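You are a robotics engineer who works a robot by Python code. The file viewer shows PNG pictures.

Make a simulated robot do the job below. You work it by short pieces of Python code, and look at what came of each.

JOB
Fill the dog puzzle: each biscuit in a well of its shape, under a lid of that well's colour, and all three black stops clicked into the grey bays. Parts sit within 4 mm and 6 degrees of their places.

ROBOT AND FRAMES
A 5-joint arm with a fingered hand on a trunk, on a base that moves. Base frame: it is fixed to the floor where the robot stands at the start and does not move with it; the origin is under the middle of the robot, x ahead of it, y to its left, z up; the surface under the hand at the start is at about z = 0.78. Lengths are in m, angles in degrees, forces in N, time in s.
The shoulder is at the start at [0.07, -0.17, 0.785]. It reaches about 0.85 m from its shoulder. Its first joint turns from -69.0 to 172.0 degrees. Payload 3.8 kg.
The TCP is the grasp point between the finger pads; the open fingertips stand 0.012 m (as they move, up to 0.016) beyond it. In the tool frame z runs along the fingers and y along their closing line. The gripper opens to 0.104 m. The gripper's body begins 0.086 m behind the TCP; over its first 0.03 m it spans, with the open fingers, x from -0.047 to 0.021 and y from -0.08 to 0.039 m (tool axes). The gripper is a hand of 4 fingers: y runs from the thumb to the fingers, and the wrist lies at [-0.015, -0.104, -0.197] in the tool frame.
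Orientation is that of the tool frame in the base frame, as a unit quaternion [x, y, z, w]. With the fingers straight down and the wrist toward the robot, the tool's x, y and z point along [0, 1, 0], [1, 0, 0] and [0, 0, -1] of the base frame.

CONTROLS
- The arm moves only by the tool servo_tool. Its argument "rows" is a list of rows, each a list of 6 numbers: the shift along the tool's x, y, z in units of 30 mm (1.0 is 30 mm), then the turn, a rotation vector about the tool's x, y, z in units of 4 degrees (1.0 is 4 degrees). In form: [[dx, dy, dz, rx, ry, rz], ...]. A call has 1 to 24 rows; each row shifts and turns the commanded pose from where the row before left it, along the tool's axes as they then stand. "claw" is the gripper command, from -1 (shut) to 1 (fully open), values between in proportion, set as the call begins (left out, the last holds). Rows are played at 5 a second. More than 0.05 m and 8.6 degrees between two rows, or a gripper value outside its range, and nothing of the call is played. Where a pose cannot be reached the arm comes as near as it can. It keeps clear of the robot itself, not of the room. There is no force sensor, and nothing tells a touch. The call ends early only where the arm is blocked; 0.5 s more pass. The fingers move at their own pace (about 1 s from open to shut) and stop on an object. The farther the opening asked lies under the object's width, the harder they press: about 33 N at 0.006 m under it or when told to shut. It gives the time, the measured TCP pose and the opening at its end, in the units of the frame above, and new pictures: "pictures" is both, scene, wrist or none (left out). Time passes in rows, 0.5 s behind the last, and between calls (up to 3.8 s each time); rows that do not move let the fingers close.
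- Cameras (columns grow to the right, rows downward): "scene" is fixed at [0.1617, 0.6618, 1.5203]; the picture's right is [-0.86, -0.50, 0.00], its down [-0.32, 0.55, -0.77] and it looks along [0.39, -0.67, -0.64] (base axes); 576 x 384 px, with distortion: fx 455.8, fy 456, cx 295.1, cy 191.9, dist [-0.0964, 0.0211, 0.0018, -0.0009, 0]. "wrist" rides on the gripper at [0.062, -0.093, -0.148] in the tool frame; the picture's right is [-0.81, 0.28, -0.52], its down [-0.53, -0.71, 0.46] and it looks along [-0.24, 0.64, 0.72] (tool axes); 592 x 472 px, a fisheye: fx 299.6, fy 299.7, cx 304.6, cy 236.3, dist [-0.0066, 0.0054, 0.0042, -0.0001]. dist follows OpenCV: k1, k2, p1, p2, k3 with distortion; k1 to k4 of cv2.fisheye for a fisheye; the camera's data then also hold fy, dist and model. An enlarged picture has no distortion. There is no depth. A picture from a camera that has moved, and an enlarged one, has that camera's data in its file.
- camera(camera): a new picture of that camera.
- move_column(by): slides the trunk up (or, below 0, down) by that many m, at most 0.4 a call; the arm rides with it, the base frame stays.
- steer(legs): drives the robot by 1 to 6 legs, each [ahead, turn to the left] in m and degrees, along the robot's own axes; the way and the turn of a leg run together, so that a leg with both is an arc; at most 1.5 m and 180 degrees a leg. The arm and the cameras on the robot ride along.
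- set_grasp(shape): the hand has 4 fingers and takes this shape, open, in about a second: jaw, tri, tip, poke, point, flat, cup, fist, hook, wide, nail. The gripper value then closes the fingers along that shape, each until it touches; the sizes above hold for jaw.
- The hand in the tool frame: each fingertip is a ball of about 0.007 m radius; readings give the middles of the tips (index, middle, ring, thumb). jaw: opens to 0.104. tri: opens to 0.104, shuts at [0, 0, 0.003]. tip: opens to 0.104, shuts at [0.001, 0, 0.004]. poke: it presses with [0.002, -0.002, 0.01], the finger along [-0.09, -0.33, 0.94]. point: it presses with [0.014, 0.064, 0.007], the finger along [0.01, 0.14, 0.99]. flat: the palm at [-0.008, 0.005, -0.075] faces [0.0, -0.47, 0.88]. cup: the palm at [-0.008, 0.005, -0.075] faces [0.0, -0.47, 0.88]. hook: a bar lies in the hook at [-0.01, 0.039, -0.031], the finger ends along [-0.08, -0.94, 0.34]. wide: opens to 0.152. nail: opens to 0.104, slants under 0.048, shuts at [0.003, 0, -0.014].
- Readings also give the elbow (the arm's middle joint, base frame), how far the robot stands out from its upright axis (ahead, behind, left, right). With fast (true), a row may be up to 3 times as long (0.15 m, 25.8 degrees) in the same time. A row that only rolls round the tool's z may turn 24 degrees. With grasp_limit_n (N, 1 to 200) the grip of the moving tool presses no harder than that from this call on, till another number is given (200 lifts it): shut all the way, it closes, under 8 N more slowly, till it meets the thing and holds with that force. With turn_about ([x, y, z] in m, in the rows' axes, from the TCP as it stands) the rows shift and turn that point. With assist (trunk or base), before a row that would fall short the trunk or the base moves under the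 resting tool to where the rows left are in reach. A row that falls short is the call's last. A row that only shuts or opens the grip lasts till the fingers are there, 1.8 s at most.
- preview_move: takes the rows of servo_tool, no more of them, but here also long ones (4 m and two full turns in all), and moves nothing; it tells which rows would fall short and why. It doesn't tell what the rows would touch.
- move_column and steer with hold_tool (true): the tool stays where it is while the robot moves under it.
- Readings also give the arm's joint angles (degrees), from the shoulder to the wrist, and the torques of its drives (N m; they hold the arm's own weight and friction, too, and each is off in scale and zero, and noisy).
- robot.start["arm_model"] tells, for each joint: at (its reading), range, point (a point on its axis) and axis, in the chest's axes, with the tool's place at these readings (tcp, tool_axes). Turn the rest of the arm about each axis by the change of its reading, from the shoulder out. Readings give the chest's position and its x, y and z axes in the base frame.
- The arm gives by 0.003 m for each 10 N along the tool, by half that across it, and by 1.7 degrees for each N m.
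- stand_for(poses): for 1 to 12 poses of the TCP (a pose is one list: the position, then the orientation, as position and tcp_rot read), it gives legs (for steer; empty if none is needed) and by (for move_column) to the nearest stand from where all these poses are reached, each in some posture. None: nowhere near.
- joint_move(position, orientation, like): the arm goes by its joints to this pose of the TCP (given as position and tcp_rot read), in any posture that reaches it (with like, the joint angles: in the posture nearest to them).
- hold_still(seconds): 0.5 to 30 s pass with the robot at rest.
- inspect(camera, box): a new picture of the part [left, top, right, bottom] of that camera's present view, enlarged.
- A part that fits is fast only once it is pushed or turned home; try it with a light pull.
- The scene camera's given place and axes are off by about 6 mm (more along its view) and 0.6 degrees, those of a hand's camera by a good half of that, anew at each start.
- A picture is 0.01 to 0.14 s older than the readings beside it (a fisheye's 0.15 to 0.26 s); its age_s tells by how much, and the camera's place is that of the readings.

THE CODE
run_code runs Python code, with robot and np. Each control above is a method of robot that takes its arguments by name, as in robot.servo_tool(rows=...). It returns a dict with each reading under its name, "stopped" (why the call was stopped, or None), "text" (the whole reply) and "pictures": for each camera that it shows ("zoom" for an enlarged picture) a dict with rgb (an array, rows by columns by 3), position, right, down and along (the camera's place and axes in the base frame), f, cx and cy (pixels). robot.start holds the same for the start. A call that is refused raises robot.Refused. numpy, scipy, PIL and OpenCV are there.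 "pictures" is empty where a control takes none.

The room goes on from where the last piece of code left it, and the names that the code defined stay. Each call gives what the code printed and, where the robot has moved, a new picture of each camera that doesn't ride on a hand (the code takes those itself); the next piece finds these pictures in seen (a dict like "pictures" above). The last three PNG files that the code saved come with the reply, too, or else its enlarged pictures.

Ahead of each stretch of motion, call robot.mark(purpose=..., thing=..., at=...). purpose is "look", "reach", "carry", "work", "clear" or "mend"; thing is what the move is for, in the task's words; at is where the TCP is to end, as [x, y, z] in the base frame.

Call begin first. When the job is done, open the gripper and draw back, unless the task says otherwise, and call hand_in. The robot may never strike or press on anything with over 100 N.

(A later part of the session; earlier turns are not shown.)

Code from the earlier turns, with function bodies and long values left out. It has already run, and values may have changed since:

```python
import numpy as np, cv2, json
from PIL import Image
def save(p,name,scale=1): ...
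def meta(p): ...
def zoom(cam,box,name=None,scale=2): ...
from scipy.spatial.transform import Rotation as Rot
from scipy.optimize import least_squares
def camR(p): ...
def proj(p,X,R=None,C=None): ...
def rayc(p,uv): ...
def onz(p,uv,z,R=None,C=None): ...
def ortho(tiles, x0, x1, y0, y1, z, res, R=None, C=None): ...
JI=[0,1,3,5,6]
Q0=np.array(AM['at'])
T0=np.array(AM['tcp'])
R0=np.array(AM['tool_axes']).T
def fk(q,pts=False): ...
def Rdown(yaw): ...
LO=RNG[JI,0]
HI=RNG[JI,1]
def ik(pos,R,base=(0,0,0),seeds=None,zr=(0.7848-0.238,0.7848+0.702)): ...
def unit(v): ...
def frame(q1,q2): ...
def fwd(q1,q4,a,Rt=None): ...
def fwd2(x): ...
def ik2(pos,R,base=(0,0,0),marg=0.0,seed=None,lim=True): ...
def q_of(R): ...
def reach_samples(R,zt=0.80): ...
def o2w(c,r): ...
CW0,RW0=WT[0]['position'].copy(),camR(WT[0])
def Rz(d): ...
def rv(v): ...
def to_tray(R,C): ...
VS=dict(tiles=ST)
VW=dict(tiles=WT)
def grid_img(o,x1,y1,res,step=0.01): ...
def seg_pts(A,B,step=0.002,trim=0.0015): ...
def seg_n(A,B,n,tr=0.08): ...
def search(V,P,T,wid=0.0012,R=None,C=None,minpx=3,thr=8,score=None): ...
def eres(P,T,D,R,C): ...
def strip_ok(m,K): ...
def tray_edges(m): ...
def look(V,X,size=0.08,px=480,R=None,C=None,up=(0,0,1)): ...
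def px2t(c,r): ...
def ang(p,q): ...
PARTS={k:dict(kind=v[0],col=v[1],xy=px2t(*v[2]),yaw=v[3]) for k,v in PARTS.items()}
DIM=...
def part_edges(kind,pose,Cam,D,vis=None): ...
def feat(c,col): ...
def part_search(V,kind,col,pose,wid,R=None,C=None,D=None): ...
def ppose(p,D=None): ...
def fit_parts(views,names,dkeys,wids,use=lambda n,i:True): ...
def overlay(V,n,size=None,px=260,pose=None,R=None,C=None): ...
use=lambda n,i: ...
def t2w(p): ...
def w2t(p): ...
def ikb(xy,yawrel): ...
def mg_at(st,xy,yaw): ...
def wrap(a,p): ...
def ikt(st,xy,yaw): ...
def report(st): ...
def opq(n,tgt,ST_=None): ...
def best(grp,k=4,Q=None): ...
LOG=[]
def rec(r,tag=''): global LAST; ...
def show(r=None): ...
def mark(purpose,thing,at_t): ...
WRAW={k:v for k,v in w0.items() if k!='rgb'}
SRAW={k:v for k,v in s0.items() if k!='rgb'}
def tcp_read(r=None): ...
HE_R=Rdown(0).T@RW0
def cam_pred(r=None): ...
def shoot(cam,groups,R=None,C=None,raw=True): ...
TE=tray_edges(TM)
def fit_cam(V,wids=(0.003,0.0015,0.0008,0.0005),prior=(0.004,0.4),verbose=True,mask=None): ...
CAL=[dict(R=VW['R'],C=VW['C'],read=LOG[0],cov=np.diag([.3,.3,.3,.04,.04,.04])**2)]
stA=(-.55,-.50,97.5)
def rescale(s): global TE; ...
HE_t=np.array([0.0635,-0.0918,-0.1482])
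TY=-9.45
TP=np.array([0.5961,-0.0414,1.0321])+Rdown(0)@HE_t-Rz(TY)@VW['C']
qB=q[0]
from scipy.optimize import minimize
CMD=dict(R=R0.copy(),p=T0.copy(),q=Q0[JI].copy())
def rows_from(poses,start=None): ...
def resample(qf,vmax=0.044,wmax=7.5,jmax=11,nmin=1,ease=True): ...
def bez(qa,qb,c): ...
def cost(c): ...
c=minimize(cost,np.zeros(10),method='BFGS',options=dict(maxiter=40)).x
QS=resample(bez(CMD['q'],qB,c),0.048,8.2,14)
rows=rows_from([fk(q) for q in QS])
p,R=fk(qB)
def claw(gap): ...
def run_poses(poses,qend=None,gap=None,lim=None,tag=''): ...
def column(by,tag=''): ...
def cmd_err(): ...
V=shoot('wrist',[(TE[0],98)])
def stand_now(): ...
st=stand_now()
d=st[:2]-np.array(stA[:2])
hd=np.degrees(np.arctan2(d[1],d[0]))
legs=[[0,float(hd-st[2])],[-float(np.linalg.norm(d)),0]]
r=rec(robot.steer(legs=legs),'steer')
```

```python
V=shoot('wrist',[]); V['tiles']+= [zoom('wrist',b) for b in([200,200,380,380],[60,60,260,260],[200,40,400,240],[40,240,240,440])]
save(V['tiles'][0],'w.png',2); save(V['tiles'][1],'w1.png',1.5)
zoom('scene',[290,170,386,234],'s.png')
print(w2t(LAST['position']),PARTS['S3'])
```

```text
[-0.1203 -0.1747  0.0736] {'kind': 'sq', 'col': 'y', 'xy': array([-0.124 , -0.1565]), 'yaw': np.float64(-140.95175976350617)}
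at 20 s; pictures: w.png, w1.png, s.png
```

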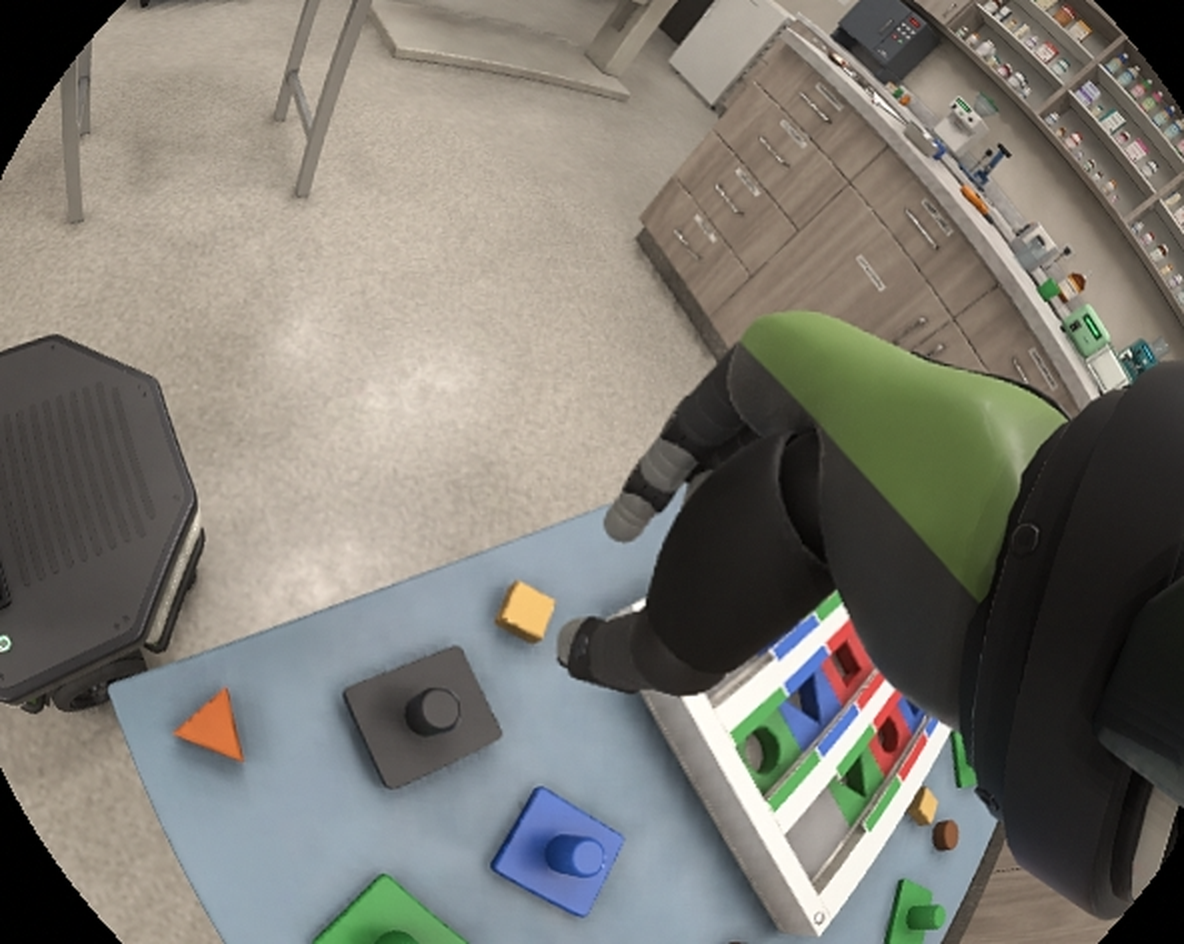

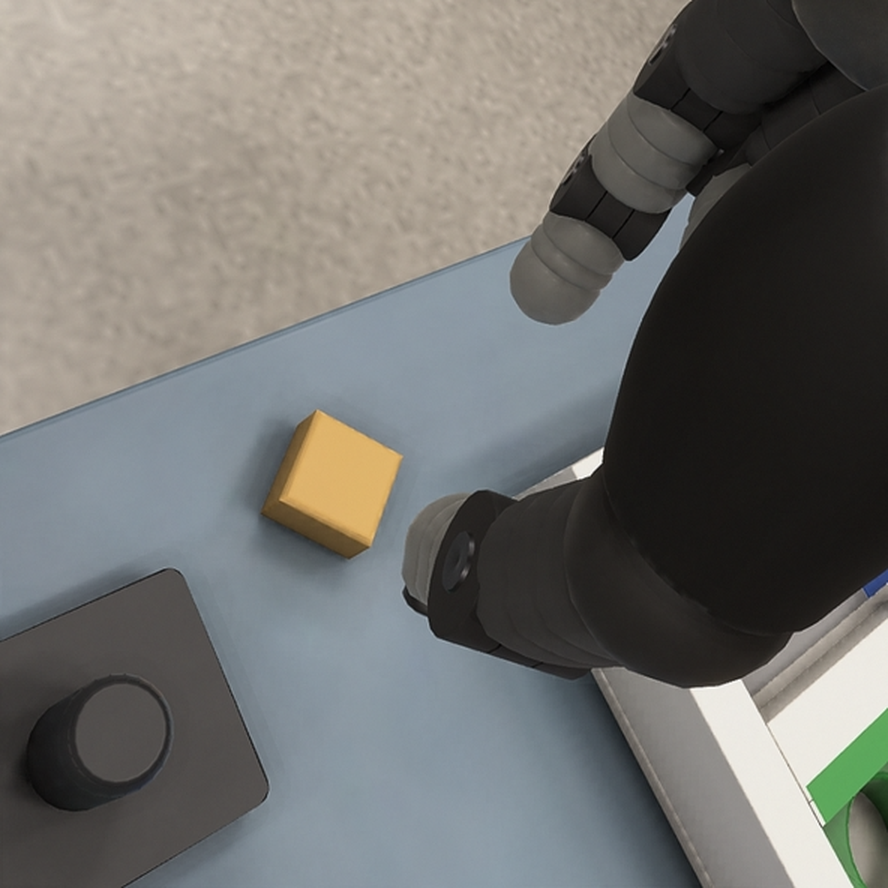

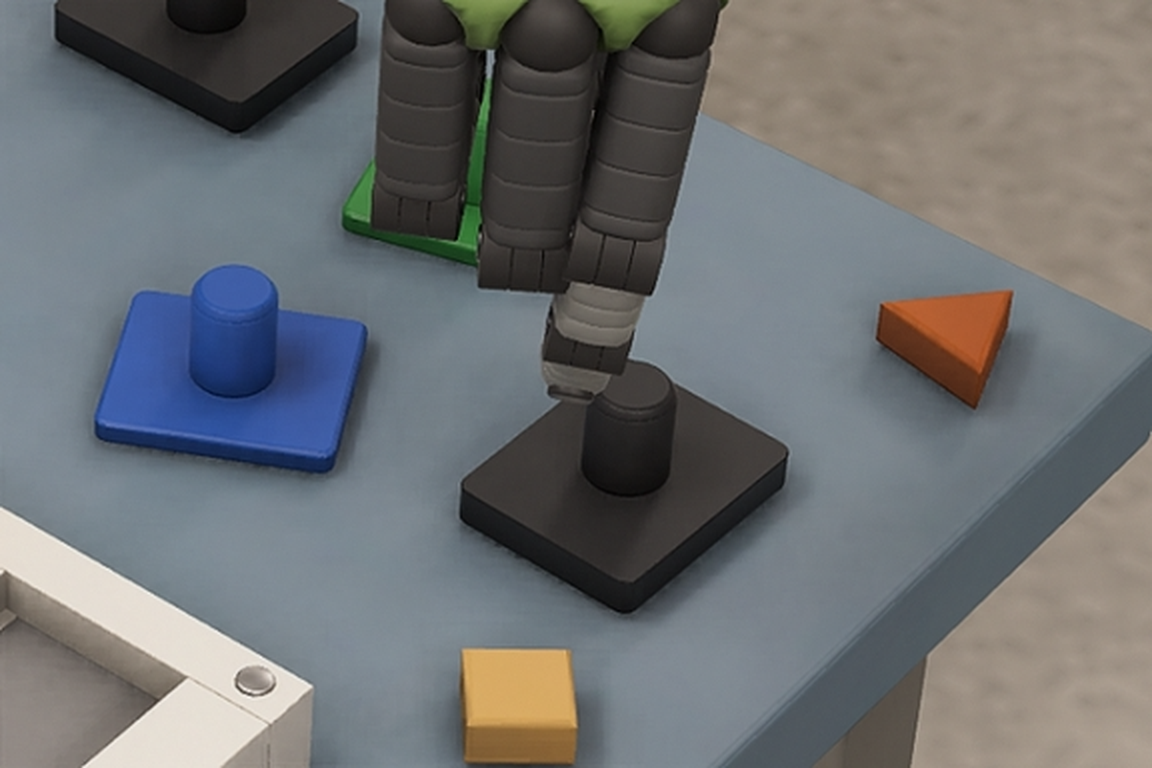

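```python
ONTABLE=set(PARTS)
def fit_cam(V,wids=(0.003,0.0015,0.0008,0.0005),prior=(0.004,0.4),verbose=True,parts=None,tray=True):
    P0_,T0_,K=TE; R0_,C0_=V['R'].copy(),V['C'].copy(); x=np.zeros(6); parts=sorted(ONTABLE) if parts is None else parts
    for wid in wids:
        m=search(V,P0_,T0_,wid); ok=strip_ok(m,K)&tray&~hidden(V,P0_); Ps,Ts,Ds,Ws=[P0_[ok]],[T0_[ok]],[m['D'][ok]],[np.ones(ok.sum())]
        used={}
        for n in parts:
            p=PARTS[n]; pose=ppose(p); mm=part_search(V,p['kind'],p['col'],pose,wid); k=mm['ok']&~hidden(V,mm['P'])
            if k.sum()<12: continue
            P,T,_,_=part_edges(p['kind'],pose,V['C'],DIM); Ps.append(P[k]);Ts.append(T[k]);Ds.append(mm['D'][k]);Ws.append(np.full(k.sum(),0.5)); used[n]=int(k.sum())
        P,T,D,W=np.vstack(Ps),np.vstack(Ts),np.vstack(Ds),np.concatenate(Ws)
        if len(P)<25: V['n']=len(P); V['R'],V['C']=R0_,C0_; V['cov']=np.diag([4,4,4,.4,.4,.4])**2; print('fit_cam: too few',len(P)); return V
        def f(x): return np.r_[W*eres(P,T,D,rv(x[3:])@R0_,C0_+x[:3]/1000),0.3*x[:3]/(prior[0]*1000),0.3*x[3:]/prior[1]]
        r=least_squares(f,x,loss='cauchy',f_scale=max(0.1,wid*150)); x=r.x; V['R']=rv(x[3:])@R0_; V['C']=C0_+x[:3]/1000
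    V['n']=int((np.abs(r.fun[:-6])<0.25).sum()); V['res']=float(np.median(np.abs(r.fun[:-6]))); V['cov']=np.linalg.inv(r.jac.T@r.jac)*0.3**2
    if verbose: print('cam fit',V['cam'],'n',V['n'],'tray',ok.sum(),list(used),'res %.3f'%V['res'],'shift',np.round(x,2),'sd',np.round(np.sqrt(np.diag(V['cov'])),2))
    return V
HANDPOLY=np.array([(592,178),(545,205),(470,172),(425,158),(385,150),(362,170),(325,205),(300,250),(296,272),(322,280),(318,300),(290,303),(274,315),(276,338),(320,351),(352,351),(385,322),(415,303),(440,335),(480,372),(492,415),(545,462),(592,472)],np.int32)
HMASK=cv2.fillPoly(np.zeros((472,592),np.uint8),[HANDPOLY],1)
def hidden(V,P):
    if V.get('cam')!='wrist' or V is VW: return np.zeros(len(P),bool)
    uv=np.round(proj(WRAW,P,V['R'],V['C'])).astype(int); k=(uv[:,0]>=0)&(uv[:,0]<592)&(uv[:,1]>=0)&(uv[:,1]<472)
    out=np.ones(len(P),bool); out[k]=HMASK[uv[k,1],uv[k,0]]>0; return out
V['tiles']+=[zoom('wrist',b) for b in([340,290,480,430],[330,350,450,470],[150,310,270,430],[230,370,330,470],[70,320,170,420])]
fit_cam(V); CAL.append({k:V[k] for k in('R','C','read','cov')}); VH=V
def handeye(verbose=True,sp=0.55,sa=0.06):
    global TP,TY,HE_R,HE_t
    HR0=Rdown(0).T@RW0; Ht0=np.array([0.063,-0.092,-0.1482]); TP0=TP.copy()
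    def one(x,c):
        R,p=tcp_read(c['read']); Rt=Rz(x[3]); Rc=Rt.T@R@rv(x[7:10])@HR0; Cc=Rt.T@(p+R@(Ht0+x[4:7]/1000)-TP0-x[:3]/1000)
        return np.r_[(c['C']*x[10]-Cc)*1000,np.degrees(Rot.from_matrix(c['R']@Rc.T).as_rotvec())]
    Ls=[np.linalg.cholesky(np.linalg.inv(c['cov']+np.diag([sp,sp,sp,sa,sa,sa])**2)).T for c in CAL]
    f=lambda x:np.concatenate([L@one(x,c) for L,c in zip(Ls,CAL)]+[x[4:7]/3,x[7:10]/.4,[(x[10]-1)/.002]])
    r=least_squares(f,np.r_[0,0,0,TY,np.zeros(6),1],loss='soft_l1',f_scale=2); x=r.x; sd=np.sqrt(np.diag(np.linalg.inv(r.jac.T@r.jac)))
    if verbose:
        for c in CAL[-8:]: print('   res',np.round(one(x,c),2))
    TP=TP0+x[:3]/1000; TY=x[3]; HE_t=Ht0+x[4:7]/1000; HE_R=rv(x[7:10])@HR0
    print('TP',TP,'TY %.2f'%TY,'HE_t',HE_t,'rot',np.round(x[7:10],2),'scale %.4f'%x[10],'sd',np.round(sd,3))
handeye()
def draw_tips(V,name,tile=1,sc=1.5):
    p=V['tiles'][tile]; im=cv2.resize(p['rgb'],None,fx=sc,fy=sc,interpolation=cv2.INTER_CUBIC)
    for t in np.array(V['read']['fingertips']):
        c=HE_R.T@(t-HE_t); a=unit(np.cross(c,[0,1,0])); b=unit(np.cross(c,a)); th=np.linspace(0,6.28,40)
        for u in proj(p,c+0.007*(np.cos(th)[:,None]*a+np.sin(th)[:,None]*b),np.eye(3),np.zeros(3)): cv2.circle(im,(int((u[0]+.5)*sc),int((u[1]+.5)*sc)),1,(255,255,0),-1)
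    Image.fromarray(im).save(name)
V['tiles'].append(zoom('wrist',[250,230,370,350])); draw_tips(V,'w1.png',-1)
```

```text
fit_cam: too few 18
   res [ 0.54  0.19 -0.13  0.08  0.02  0.04]
   res [ 0.29 -0.1  -0.01  0.01  0.12 -0.  ]
   res [-0.89  0.21  0.47 -0.05 -0.16 -0.09]
   res [-0.72  1.72 -0.08 -0.03  0.23  0.05]
TP [0.6132 0.1095 0.8094] TY -9.41 HE_t [ 0.064  -0.0929 -0.1482] rot [ 0.11 -0.2   0.01] scale 0.9996 sd [1.988 1.696 3.073 0.14  1.753 1.787 3.    0.048 0.049 0.136 0.001]
at 20 s; pictures: w1.png
```

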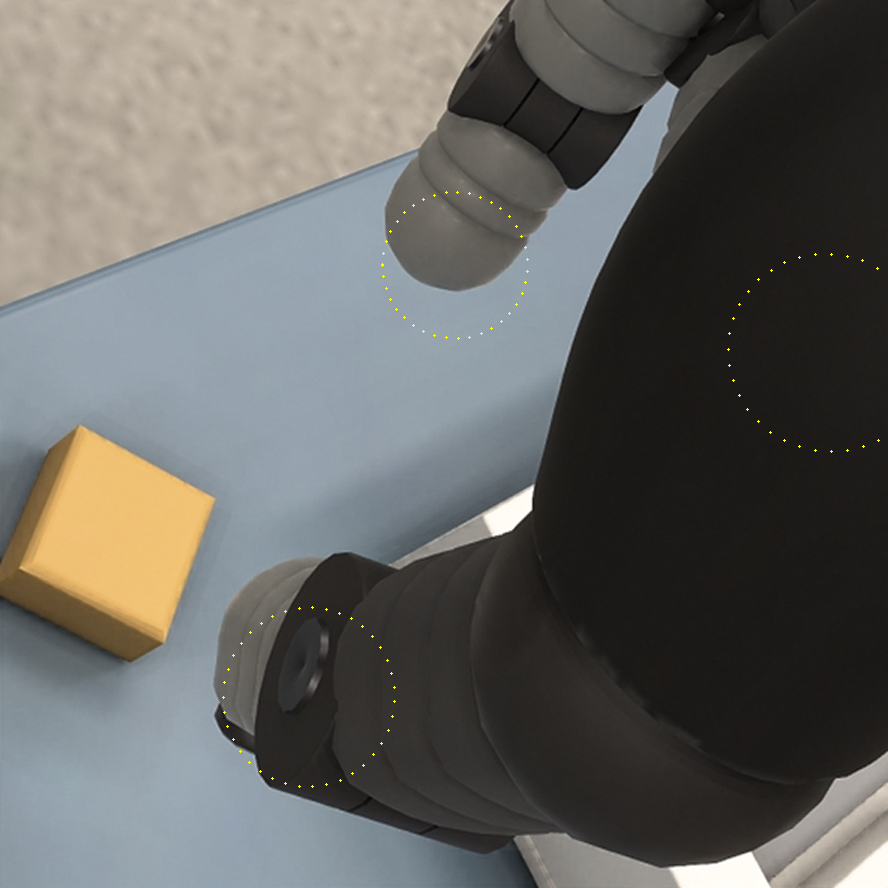

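```python
CAL.pop()
HE_t=HE_t+np.array([-.0024,-.0032,.0021]); TP=TP+np.array([-.002,-.003,-.002])
V['R'],V['C']=cam_pred(V['read']); fit_cam(V,(0.006,0.004,0.002,0.001,0.0005))
ims=[overlay(V,n,px=300) for n in('S3','K3','B3','T3')]+[look(V,(0.03,-0.06,0),0.15,300)[0]]
Image.fromarray(np.hstack(ims)).save('a.png')
```

```text
cam fit wrist n 756 tray 318 ['B3', 'C1', 'G1', 'G2', 'G3', 'K3', 'S2', 'S3', 'T3'] res 0.064 shift [ 0.16 -5.7  -1.07  0.14 -0.21 -0.16] sd [0.22 0.19 0.23 0.04 0.05 0.02]
at 20 s; pictures: a.png
```

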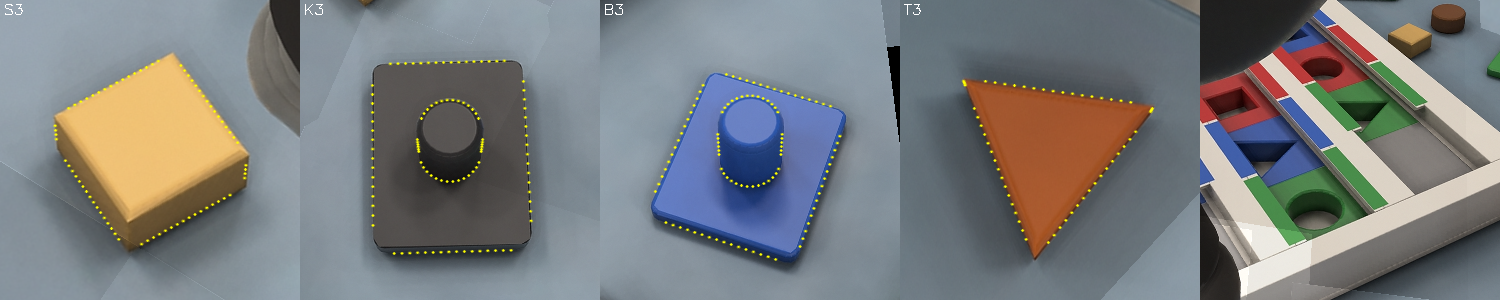

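```python
CAL.append({k:V[k] for k in('R','C','read','cov')}); handeye()
draw_tips(V,'w1.png',-1)
def scene_tips(name,box=None,extra=None):
    R,p=tcp_read(); c=proj(SRAW,w2t(p),VS['R'],VS['C']); a=np.clip(c-[48,32],0,[480,320]).astype(int)
    z=zoom('scene',[int(a[0]),int(a[1]),int(a[0]+96),int(a[1]+64)]); sc=2; im=cv2.resize(z['rgb'],None,fx=sc,fy=sc,interpolation=cv2.INTER_CUBIC)
    for t in np.array(LAST['fingertips'])[[0,3]]:
        X=w2t(p+R@t); u=proj(z,X,VS['R'],VS['C']); cv2.circle(im,(int((u[0]+.5)*sc),int((u[1]+.5)*sc)),int(0.007*z['f']*sc/((X-VS['C'])@VS['R'][:,2])),(255,255,0),1)
    Image.fromarray(im).save(name); return z
scene_tips('s.png');
```

```text
res [ 0.31 -0.24 -0.07  0.14  0.02  0.08]
   res [ 0.07 -0.52  0.28  0.07  0.12  0.04]
   res [-0.35  0.98  0.44  0.   -0.12 -0.05]
   res [-0.16 -0.13 -1.29  0.1  -0.16 -0.12]
TP [0.6087 0.1103 0.8092] TY -9.26 HE_t [ 0.0648 -0.0969 -0.1482] rot [ 0.12 -0.26 -0.1 ] scale 1.0002 sd [0.642 0.558 3.048 0.105 0.459 0.478 3.    0.044 0.047 0.1   0.001]
at 20 s; pictures: w1.png, s.png
```

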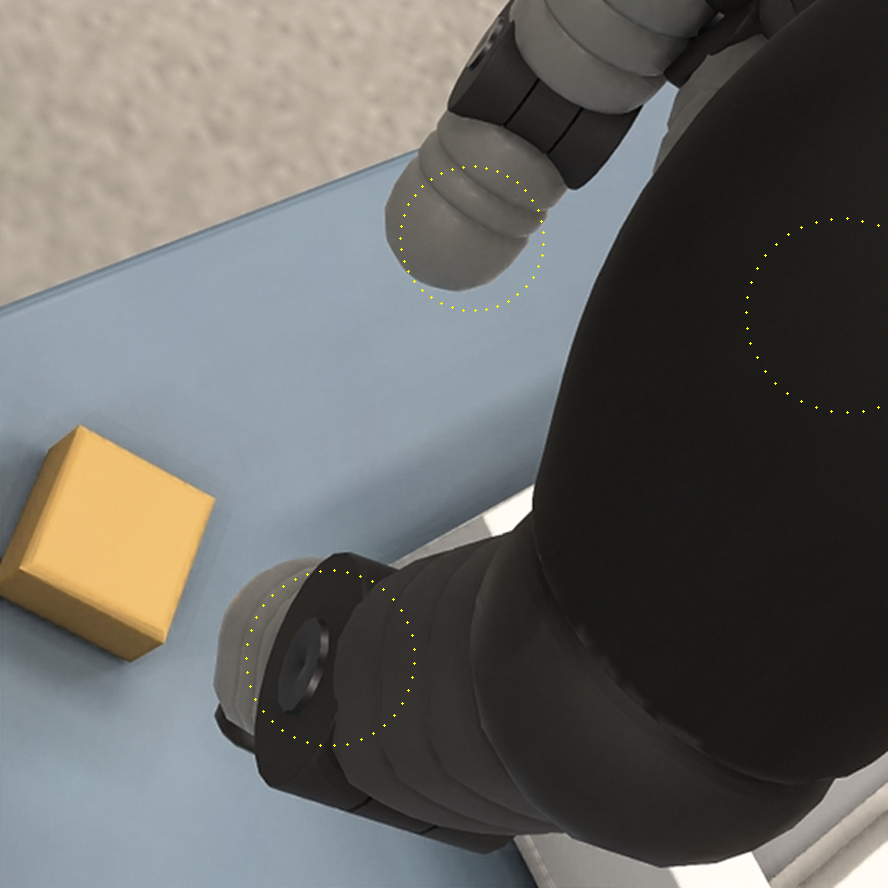

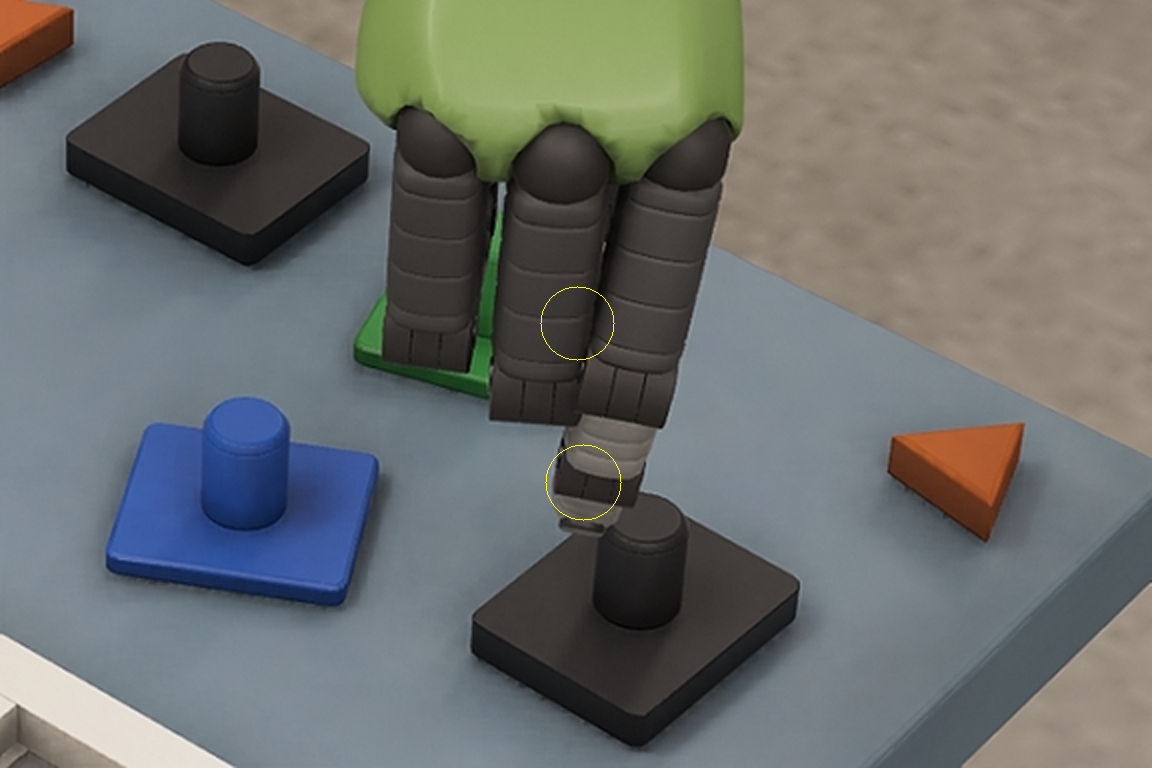

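```python
R,p=tcp_read(); Xi=w2t(p+R@np.array(LAST['fingertips'][0]))
VSn=shoot('scene',[(Xi,96)],raw=False); V['tiles'].append(zoom('wrist',[265,215,363,313])); V['tiles'].append(zoom('wrist',[245,275,343,373]))
Rt=V['R']@HE_R.T; pt=V['C']-Rt@HE_t   # tool pose by the camera
def ballview(W,X,r,px=520,size=0.03):
    im,pr=look(W,X,size,px); im=np.clip(im*1.5,0,255).astype(np.uint8); cv2.circle(im,(px//2,px//2),int(r/size*px),(255,255,0),1); return im
ims=[]
for tip in([.001,.0240,.005],):
    X=pt+Rt@np.array(tip); X2=pt+Rt@np.array([0,-.0226,.005]); ims.append(np.hstack([ballview(V,X,.0066),ballview(VSn,X,.0066),ballview(V,X2,.0075)]))
Image.fromarray(np.vstack(ims)).save('a.png')
for W,XX in((V,X),(VSn,X),(V,X2)):
    z=unit(XX-W['C']); x=unit(np.cross(z,[0,0,1])); print(np.round(Rt.T@x,2),np.round(Rt.T@np.cross(z,x),2))
```

```text
[-0.89 -0.46 -0.  ] [ 0.34 -0.66  0.67]
[1.   0.09 0.  ] [-0.06  0.65  0.76]
[-0.76 -0.65 -0.  ] [ 0.55 -0.64  0.54]
at 20 s; pictures: a.png
```

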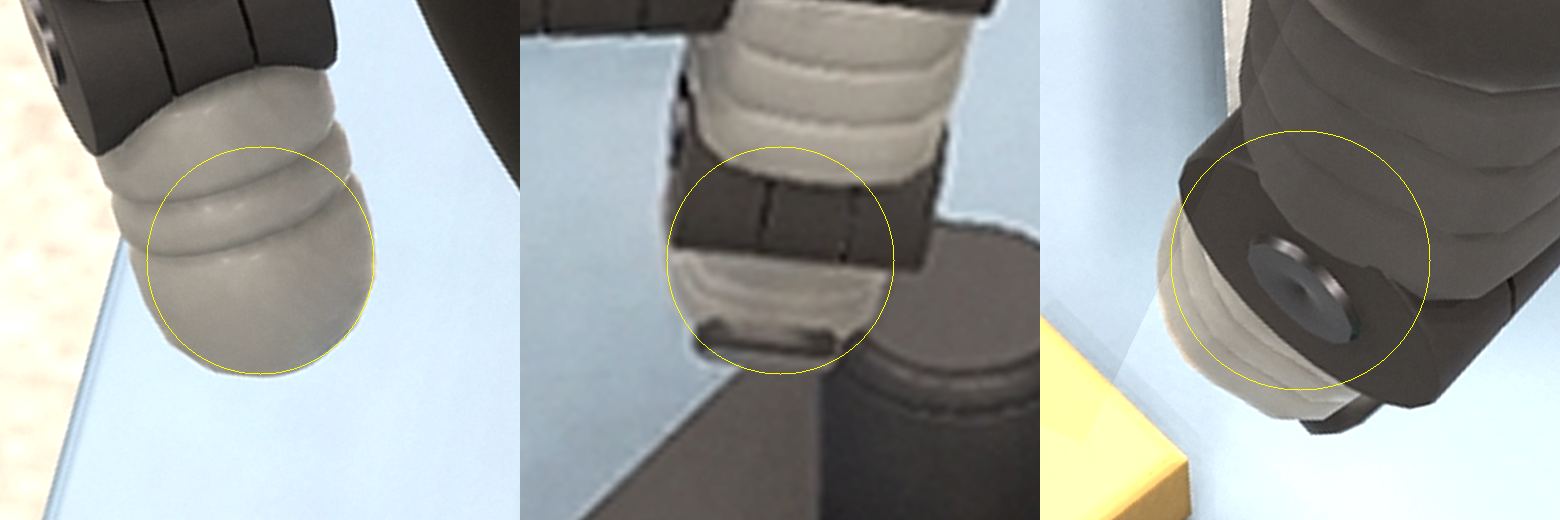

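```python
HE_t[2]=-0.1495; TP[2]+=0.0013
def handeye(verbose=True,sp=0.55,sa=0.08):
    global TP,TY,HE_R,HE_t
    HR0=Rdown(0).T@RW0; Ht0=np.array([0.0645,-0.0972,-0.1495]); TP0=TP.copy()
    def one(x,c):
        R,p=tcp_read(c['read']); Rt=Rz(x[3]); Rc=Rt.T@R@rv(x[7:10])@HR0; Cc=Rt.T@(p+R@(Ht0+x[4:7]/1000)-TP0-x[:3]/1000)
        return np.r_[(c['C']*x[10]-Cc)*1000,np.degrees(Rot.from_matrix(c['R']@Rc.T).as_rotvec())]
    Ls=[np.linalg.cholesky(np.linalg.inv(c['cov']+np.diag([sp,sp,sp,sa,sa,sa])**2)).T for c in CAL]
    f=lambda x:np.concatenate([L@one(x,c) for L,c in zip(Ls,CAL)]+[x[4:7]/[.5,.5,.05],x[7:10]/.4,[(x[10]-1)/.001]])
    r=least_squares(f,np.r_[0,0,0,TY,np.zeros(6),1],loss='soft_l1',f_scale=2); x=r.x
    if verbose:
        for c in CAL[-8:]: print('   res',np.round(one(x,c),2))
    TP=TP0+x[:3]/1000; TY=x[3]; HE_t=Ht0+x[4:7]/1000; HE_R=rv(x[7:10])@HR0
    print('TP',TP,'TY %.2f'%TY,'HE_t',HE_t,'rot',np.round(x[7:10],2),'scale %.4f'%x[10])
handeye(False)
def chest_pose():
    pts=[]; dz=0
    for L in LOG[::-1]:
        if not pts or L['chest position']!=prev: pts.append(np.array(L['chest position'])+[0,0,dz])
        prev=L['chest position']; dz+=L.get('by',0)
        if L['tag']=='steer' or len(pts)>=12: break
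    U,_,Vt=np.linalg.svd(np.array(LAST['chest axes']).T)
    return Rz(TY).T@U@Vt,w2t(np.mean(pts,0))
def model_tool(q=None):
    Rc,pc=chest_pose(); p,R=(CMD['p'],CMD['R']) if q is None else fk(q)
    return Rc@R,pc+Rc@p
def yaw_of(R): return np.degrees(np.arctan2(R[1,1],R[0,1]))
def tilt_of(R): return np.degrees(Rot.from_matrix(R@Rdown(yaw_of(R)).T).as_rotvec())[:2]
def tool_of(V): Rt=V['R']@HE_R.T; return Rt,V['C']-Rt@HE_t
def solve(xy,R,seed=None):
    """joints for the TCP over xy (tray frame) with orientation R; and the TCP height at the present trunk height"""
    Rc,pc=chest_pose(); z=0
    if np.ndim(R)==0: R=Rdown(R)
    for _ in range(2):
        p=Rc.T@(np.r_[xy[:2],z]-pc); Rr=Rc.T@R
        if seed is None: seed=ikb(p[None,:2],np.array([yaw_of(Rr)]))[0][0]
        s=ik2(p,Rr,seed=seed,lim=False); assert s,'no ik'; q=s[0][:5]; seed=q; z=(pc+Rc@fk(q)[0])[2]
    assert (q>LO+1).all() and (q<HI-1).all(),('limits',q)
    return q,z
def arm_to(q,gap=None,lim=None,vmax=0.04,nmin=1,tag=''):
    qa=CMD['q'].copy(); QS=resample(lambda s:qa+(q-qa)*s,vmax,7.0,10,nmin)
    return run_poses([fk(u) for u in QS],q,gap,lim,tag)
def path_low(q):
    Rc,pc=chest_pose(); return min((pc+Rc@fk(CMD['q']+(q-CMD['q'])*s)[0])[2] for s in np.linspace(0,1,21))
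ERR=[]
def measure(groups,parts=None,wids=(0.003,0.0015,0.0008,0.0005),cal=True):
    V=shoot('wrist',groups); fit_cam(V,wids,parts=parts)
    if cal and V['n']>150: CAL.append({k:V[k] for k in('R','C','read','cov')})
    Rt,pt=tool_of(V); Rm,pm=model_tool(); V['Rt'],V['pt']=Rt,pt; V['off']=pt-pm; V['roff']=np.degrees(Rot.from_matrix(Rt@Rm.T).as_rotvec())
    ERR.append(dict(q=CMD['q'].copy(),off=V['off'],roff=V['roff'],i=len(LOG)))
    print('tool',np.round(pt*1000,1),'yaw %.2f'%yaw_of(Rt),'tilt',np.round(tilt_of(Rt),2),'| vs model',np.round(V['off']*1000,1),np.round(V['roff'],2),'| vs reading',np.round((pt-w2t(LAST['position']))*1000,1))
    return V
def ppts(n):
    p=PARTS[n]; return part_edges(p['kind'],ppose(p),cam_pred()[1],DIM)[0]
Rt,pt=tool_of(VH); Rm,pm=model_tool(); print('off',(pt-pm)*1000,yaw_of(Rt)-yaw_of(Rm),tilt_of(Rt))
ZT=DIM['zt']; p=PARTS['S3']; yw=90+wrap(p['yaw'],90)
q,z=solve(p['xy']-Rdown(yw)[:2,0]*0.0005,yw); print(q,z,path_low(q))
arm_to(q); show(); column(ZT+0.0115+0.014-z); show()
V=measure([(ppts('S3'),98),(ppts('K3'),130),(TE[0],170),(ppts('B3'),130)])
print('target',p['xy']*1000,yw)
V['tiles'].append(zoom('wrist',[235,230,355,350])); draw_tips(V,'w1.png',-1); scene_tips('s.png');
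```

```text
TP [0.6085 0.1103 0.8105] TY -9.23 HE_t [ 0.0647 -0.097  -0.1495] rot [ 0.12 -0.26 -0.13] scale 1.0001
off [-0.5095  0.5196  0.8652] 0.23926240908309637 [-0.034   0.1558]
[-58.2924  88.1603  91.7338  17.4376  60.5594] 0.0826114933526908 0.07041306034413103
t 20.7 stop None pos [0.4605, -0.0274, 0.8944] rv [  0.2    0.2  119.91] gap 0.0342 q [-58.4, 88.2, 0.0, 91.4, 0.0, 18.0, 60.6] chest [-0.0162, -0.3046, 1.3635]
t 22.2 stop None pos [0.4618, -0.0265, 0.8105] rv [  0.29   0.1  119.91] gap 0.0342 q [-58.3, 88.2, 0.0, 91.5, 0.0, 18.1, 60.6] chest [-0.0167, -0.3034, 1.2796]
cam fit wrist n 367 tray 167 ['B3', 'C1', 'G2', 'K3', 'S3', 'T3'] res 0.055 shift [-0.64  6.18 -2.12 -0.19 -0.1   0.23] sd [0.24 0.27 0.23 0.08 0.07 0.03]
tool [-123.7 -152.9   -2.5] yaw 129.36 tilt [-0.18  0.16] | vs model [ 0.2  4.3 -1.3] [-0.27  0.18  0.31] | vs reading [-0.8  5.6 -2.5]
target [-123.9695 -156.5386] 129.04824023649383
at 22 s; pictures: scene, w1.png, s.png
```

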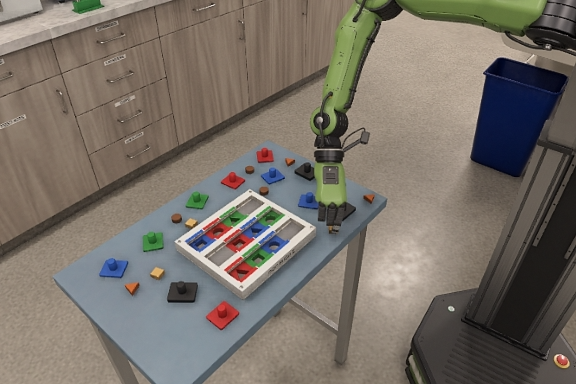

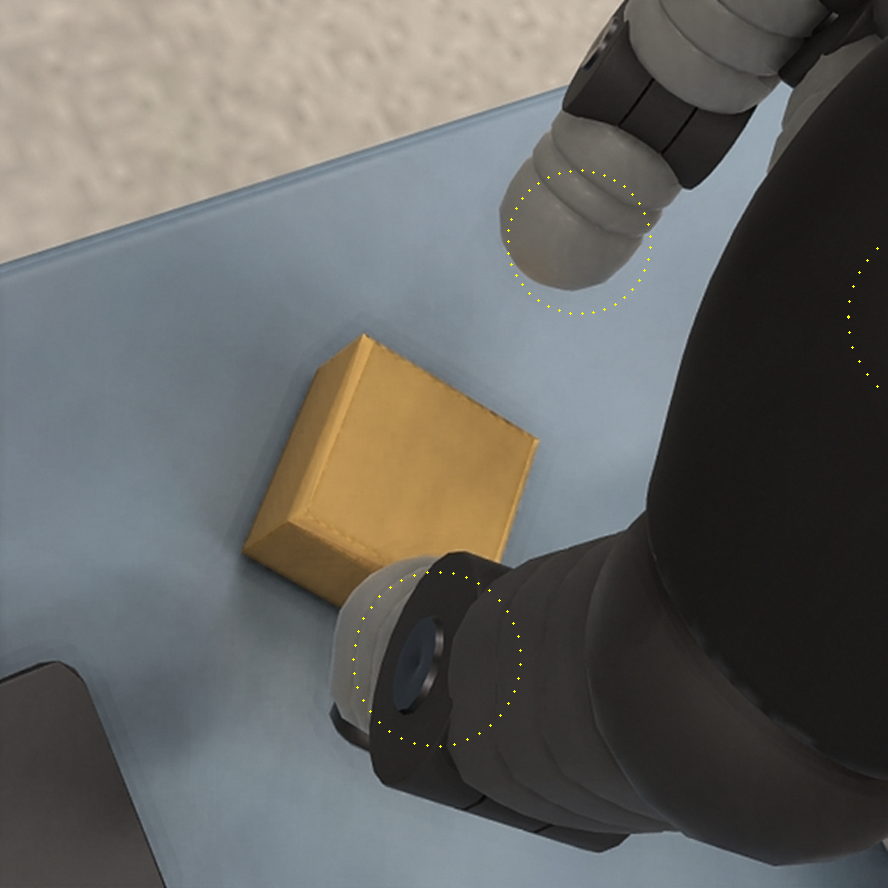

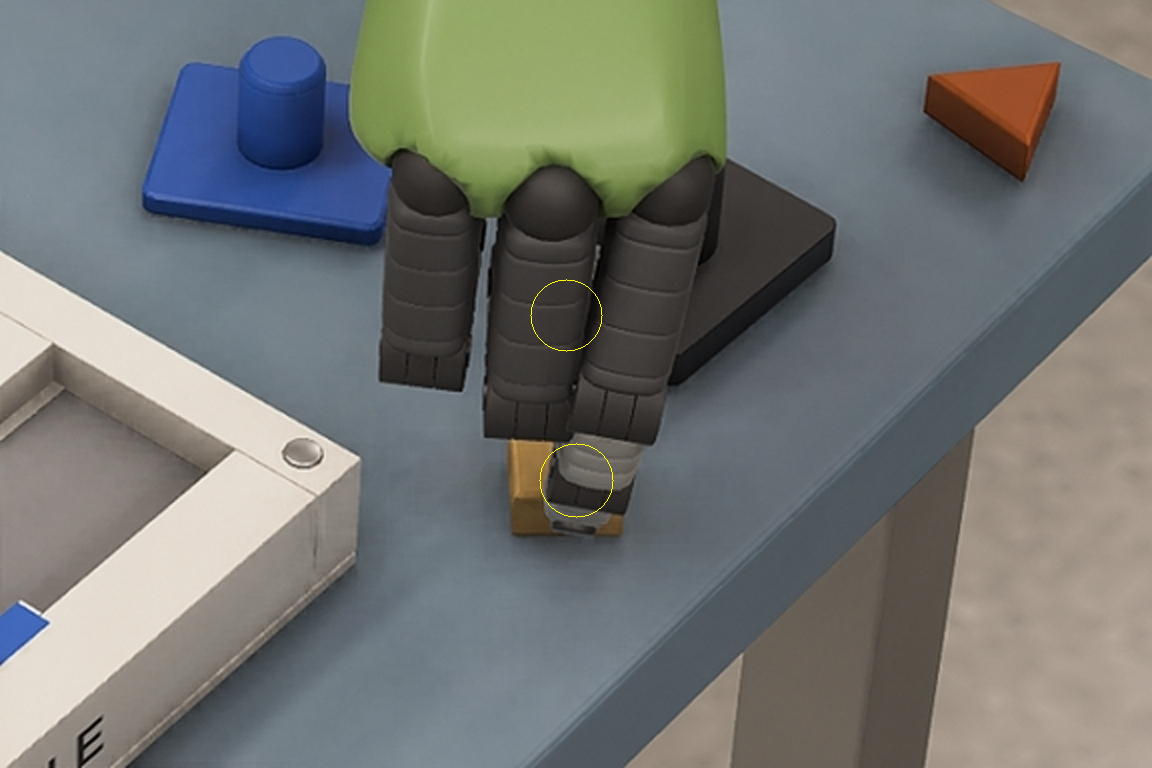

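```python
CAL.pop(); V1=V
ims=[overlay(V1,n,px=300) for n in('S3','K3','B3','T3','C1')]
r=robot.camera(camera='wrist'); print(r['text'], r.get('t'), meta(r['pictures']['wrist']), meta(V1['tiles'][0]))
V=measure([(ppts('S3'),98),(ppts('K3'),130),(TE[0],170),(ppts('B3'),130)],cal=False,wids=(0.005,0.003,0.0015,0.0008,0.0005))
ims2=[overlay(V,n,px=300) for n in('S3','K3','B3','T3','C1')]
Image.fromarray(np.vstack([np.hstack(ims),np.hstack(ims2)])).save('a.png'); save(V['tiles'][0],'w.png',2)
```

```text
taken None {'position': array([ 0.4551, -0.1366,  0.9585]), 'right': array([0.5675, 0.6418, 0.5159]), 'down': array([ 0.8153, -0.3506, -0.4609]), 'along': array([-0.1149,  0.6822, -0.7221]), 'f': 299.6, 'cx': 304.6, 'cy': 236.3, 'fy': 299.7, 'dist': array([-0.0066,  0.0054,  0.0042, -0.0001]), 'model': 'fisheye', 'age_s': 0.235} {'position': array([ 0.4551, -0.1366,  0.9585]), 'right': array([0.5675, 0.6418, 0.5159]), 'down': array([ 0.8153, -0.3506, -0.4609]), 'along': array([-0.1149,  0.6822, -0.7221]), 'f': 299.6, 'cx': 304.6, 'cy': 236.3, 'fy': 299.7, 'dist': array([-0.0066,  0.0054,  0.0042, -0.0001]), 'model': 'fisheye', 'age_s': 0.235}
cam fit wrist n 363 tray 168 ['B3', 'C1', 'G2', 'K3', 'S3', 'T3'] res 0.055 shift [-0.64  6.19 -2.12 -0.19 -0.1   0.23] sd [0.24 0.27 0.24 0.08 0.07 0.03]
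tool [-123.7 -152.9   -2.5] yaw 129.36 tilt [-0.18  0.16] | vs model [ 0.2  4.3 -1.3] [-0.28  0.17  0.31] | vs reading [-0.8  5.6 -2.5]
at 22 s; pictures: a.png, w.png
```

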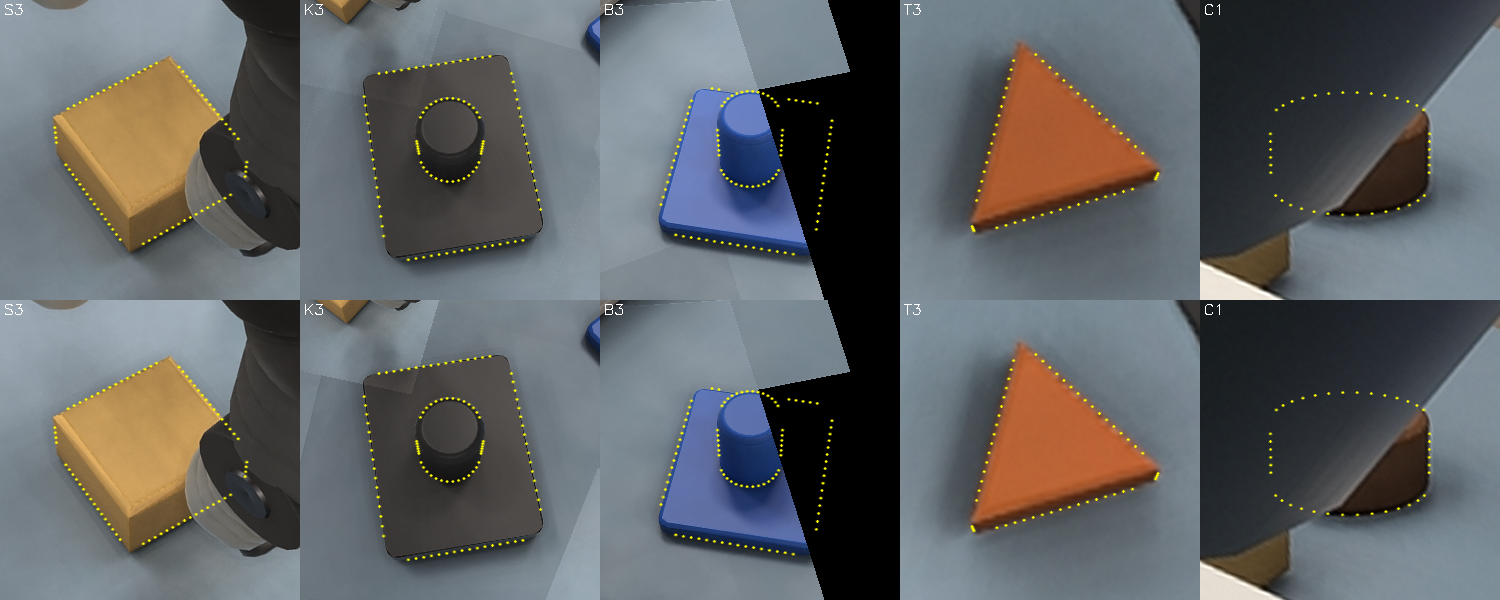

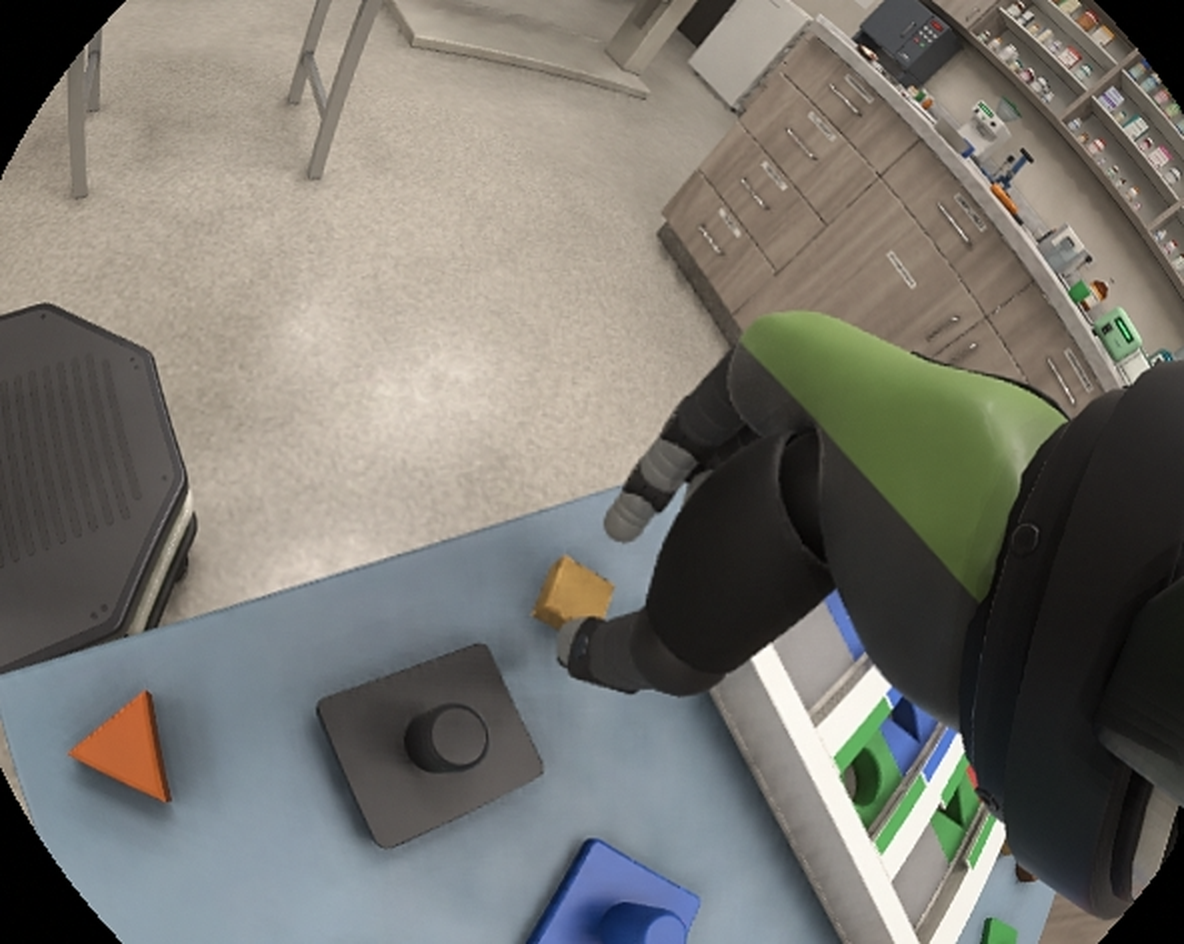

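```python
CAL.pop(); CAL.append({k:V[k] for k in('R','C','read','cov')})
HT0=np.array([0.063,-0.092,-0.1482]); HTS=np.array([3,3,.05])
def handeye(verbose=True,sp=0.55,sa=0.08):
    global TP,TY,HE_R,HE_t
    HR0=Rdown(0).T@RW0; TP0=TP.copy()
    def one(x,c):
        R,p=tcp_read(c['read']); Rt=Rz(x[3]); Rc=Rt.T@R@rv(x[7:10])@HR0; Cc=Rt.T@(p+R@(HT0+x[4:7]/1000)-TP0-x[:3]/1000)
        return np.r_[(c['C']*x[10]-Cc)*1000,np.degrees(Rot.from_matrix(c['R']@Rc.T).as_rotvec())]
    Ls=[np.linalg.cholesky(np.linalg.inv(c['cov']+np.diag([sp,sp,sp,sa,sa,sa])**2)).T for c in CAL]
    f=lambda x:np.concatenate([L@one(x,c) for L,c in zip(Ls,CAL)]+[x[4:7]/HTS,x[7:10]/.4,[(x[10]-1)/.001]])
    r=least_squares(f,np.r_[0,0,0,TY,np.zeros(6),1],loss='soft_l1',f_scale=2); x=r.x
    if verbose:
        for c in CAL[-10:]: print('   res',np.round(one(x,c),2))
    TP=TP0+x[:3]/1000; TY=x[3]; HE_t=HT0+x[4:7]/1000; HE_R=rv(x[7:10])@HR0
    print('TP',TP,'TY %.2f'%TY,'HE_t',HE_t,'rot',np.round(x[7:10],2),'scale %.4f'%x[10])
handeye()
Rt,pt=tool_of(V); VSn=shoot('scene',[(pt,96)],raw=False); V['tiles'].append(zoom('wrist',[265,215,363,313]))
# the index tip's ray in the wrist camera is known from the last overlay; slide along it
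c0=np.array([.001,.0240,.005])-np.array([0.0648,-0.0969,-0.1482])
ims=[]
for ds in(-.004,-.002,0,.002):
    X=V['C']+Rt@(c0+unit(c0)*ds); print(ds,np.round(Rt.T@(X-pt)*1000,1)); ims.append(np.vstack([ballview(V,X,.0066,380),ballview(VSn,X,.0066,380)]))
Image.fromarray(np.hstack(ims)).save('a.png')
```

```text
res [ 0.27  0.11  0.35  0.08 -0.02 -0.01]
   res [ 0.03 -0.18  0.26  0.01  0.08 -0.05]
   res [-1.24  0.27  1.03 -0.03 -0.2  -0.13]
   res [-0.13  0.19 -1.45 -0.12 -0.13  0.13]
TP [0.61   0.1071 0.81  ] TY -9.23 HE_t [ 0.0613 -0.0954 -0.1482] rot [ 0.15 -0.19 -0.22] scale 0.9991
-0.004 [-1.2 23.2  2. ]
-0.002 [-1.8 24.3  3.5]
0 [-2.5 25.5  5. ]
0.002 [-3.1 26.7  6.5]
at 22 s; pictures: a.png
```

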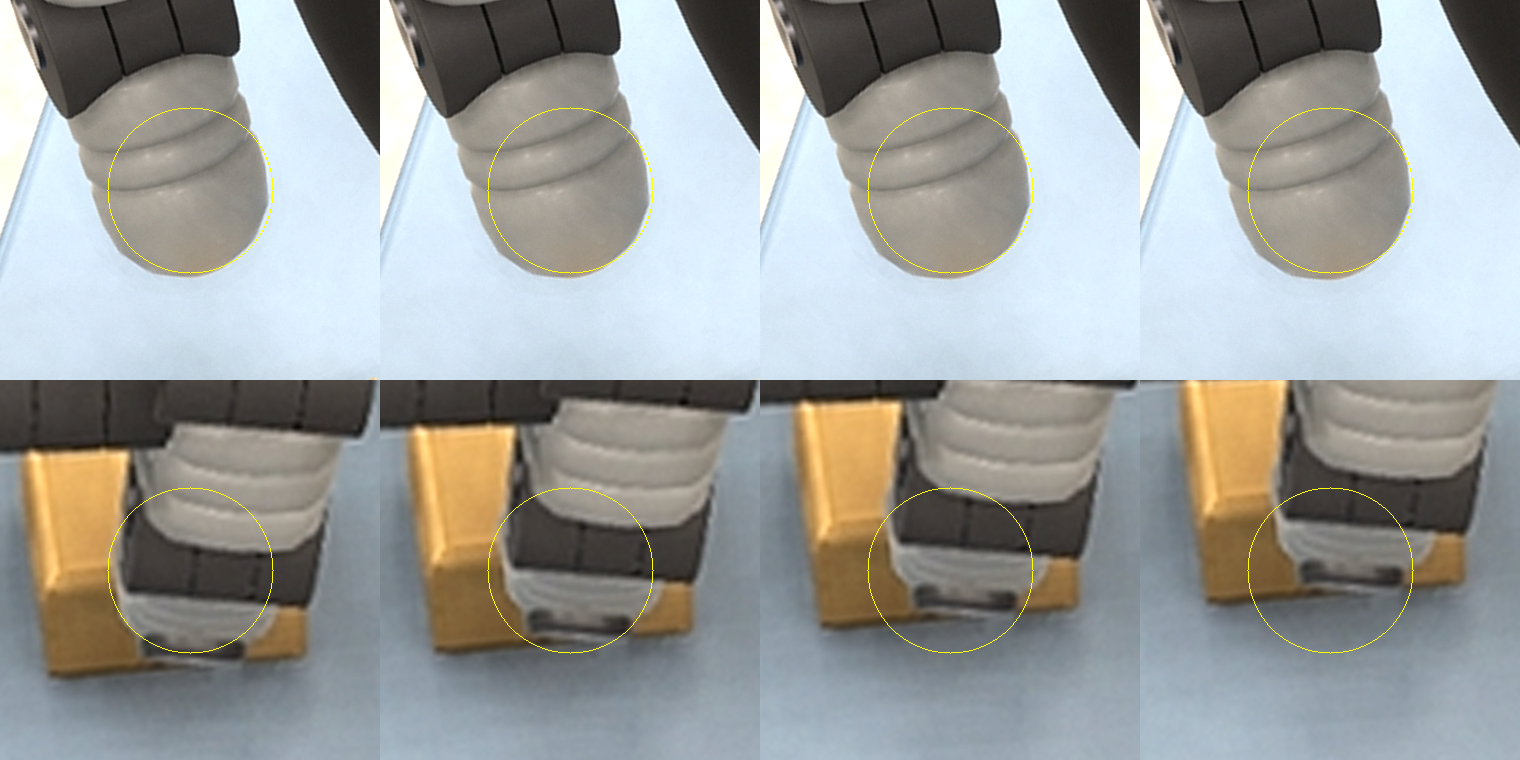

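```python
HT0=np.array([0.0618,-0.0956,-0.148]); HTS=np.array([.4,.4,.05]); handeye(False)
print(np.round(tool_of(V)[1]*1000,1))
rec(robot.hold_still(seconds=0.5),'hold'); show()
V=measure([(ppts('S3'),98),(ppts('K3'),130),(TE[0],170)],cal=False)
print('target',PARTS['S3']['xy']*1000)
```

```text
TP [0.6099 0.1071 0.8098] TY -9.24 HE_t [ 0.0616 -0.0955 -0.148 ] rot [ 0.14 -0.2  -0.21] scale 0.9992
[-125.  -155.8   -0.9]
t 22.7 stop None pos [0.4622, -0.027, 0.8101] rv [  0.29   0.1  119.91] gap 0.0342 q [-58.4, 88.1, 0.0, 91.4, 0.0, 18.1, 60.6] chest [-0.0165, -0.3033, 1.2796]
cam fit wrist n 366 tray 168 ['B3', 'C1', 'G2', 'K3', 'S3', 'T3'] res 0.065 shift [-0.59 -0.38 -0.05 -0.12 -0.16  0.1 ] sd [0.23 0.29 0.26 0.09 0.07 0.03]
tool [-124.7 -156.8    0. ] yaw 129.25 tilt [-0.11  0.1 ] | vs model [ 1.4 -2.4  0.6] [-0.2   0.1   0.19] | vs reading [-0.4 -0.7 -0.3]
target [-123.9695 -156.5386]
at 23 s; pictures: scene, 120_zoom.png, 121_zoom.png, 122_zoom.png
```

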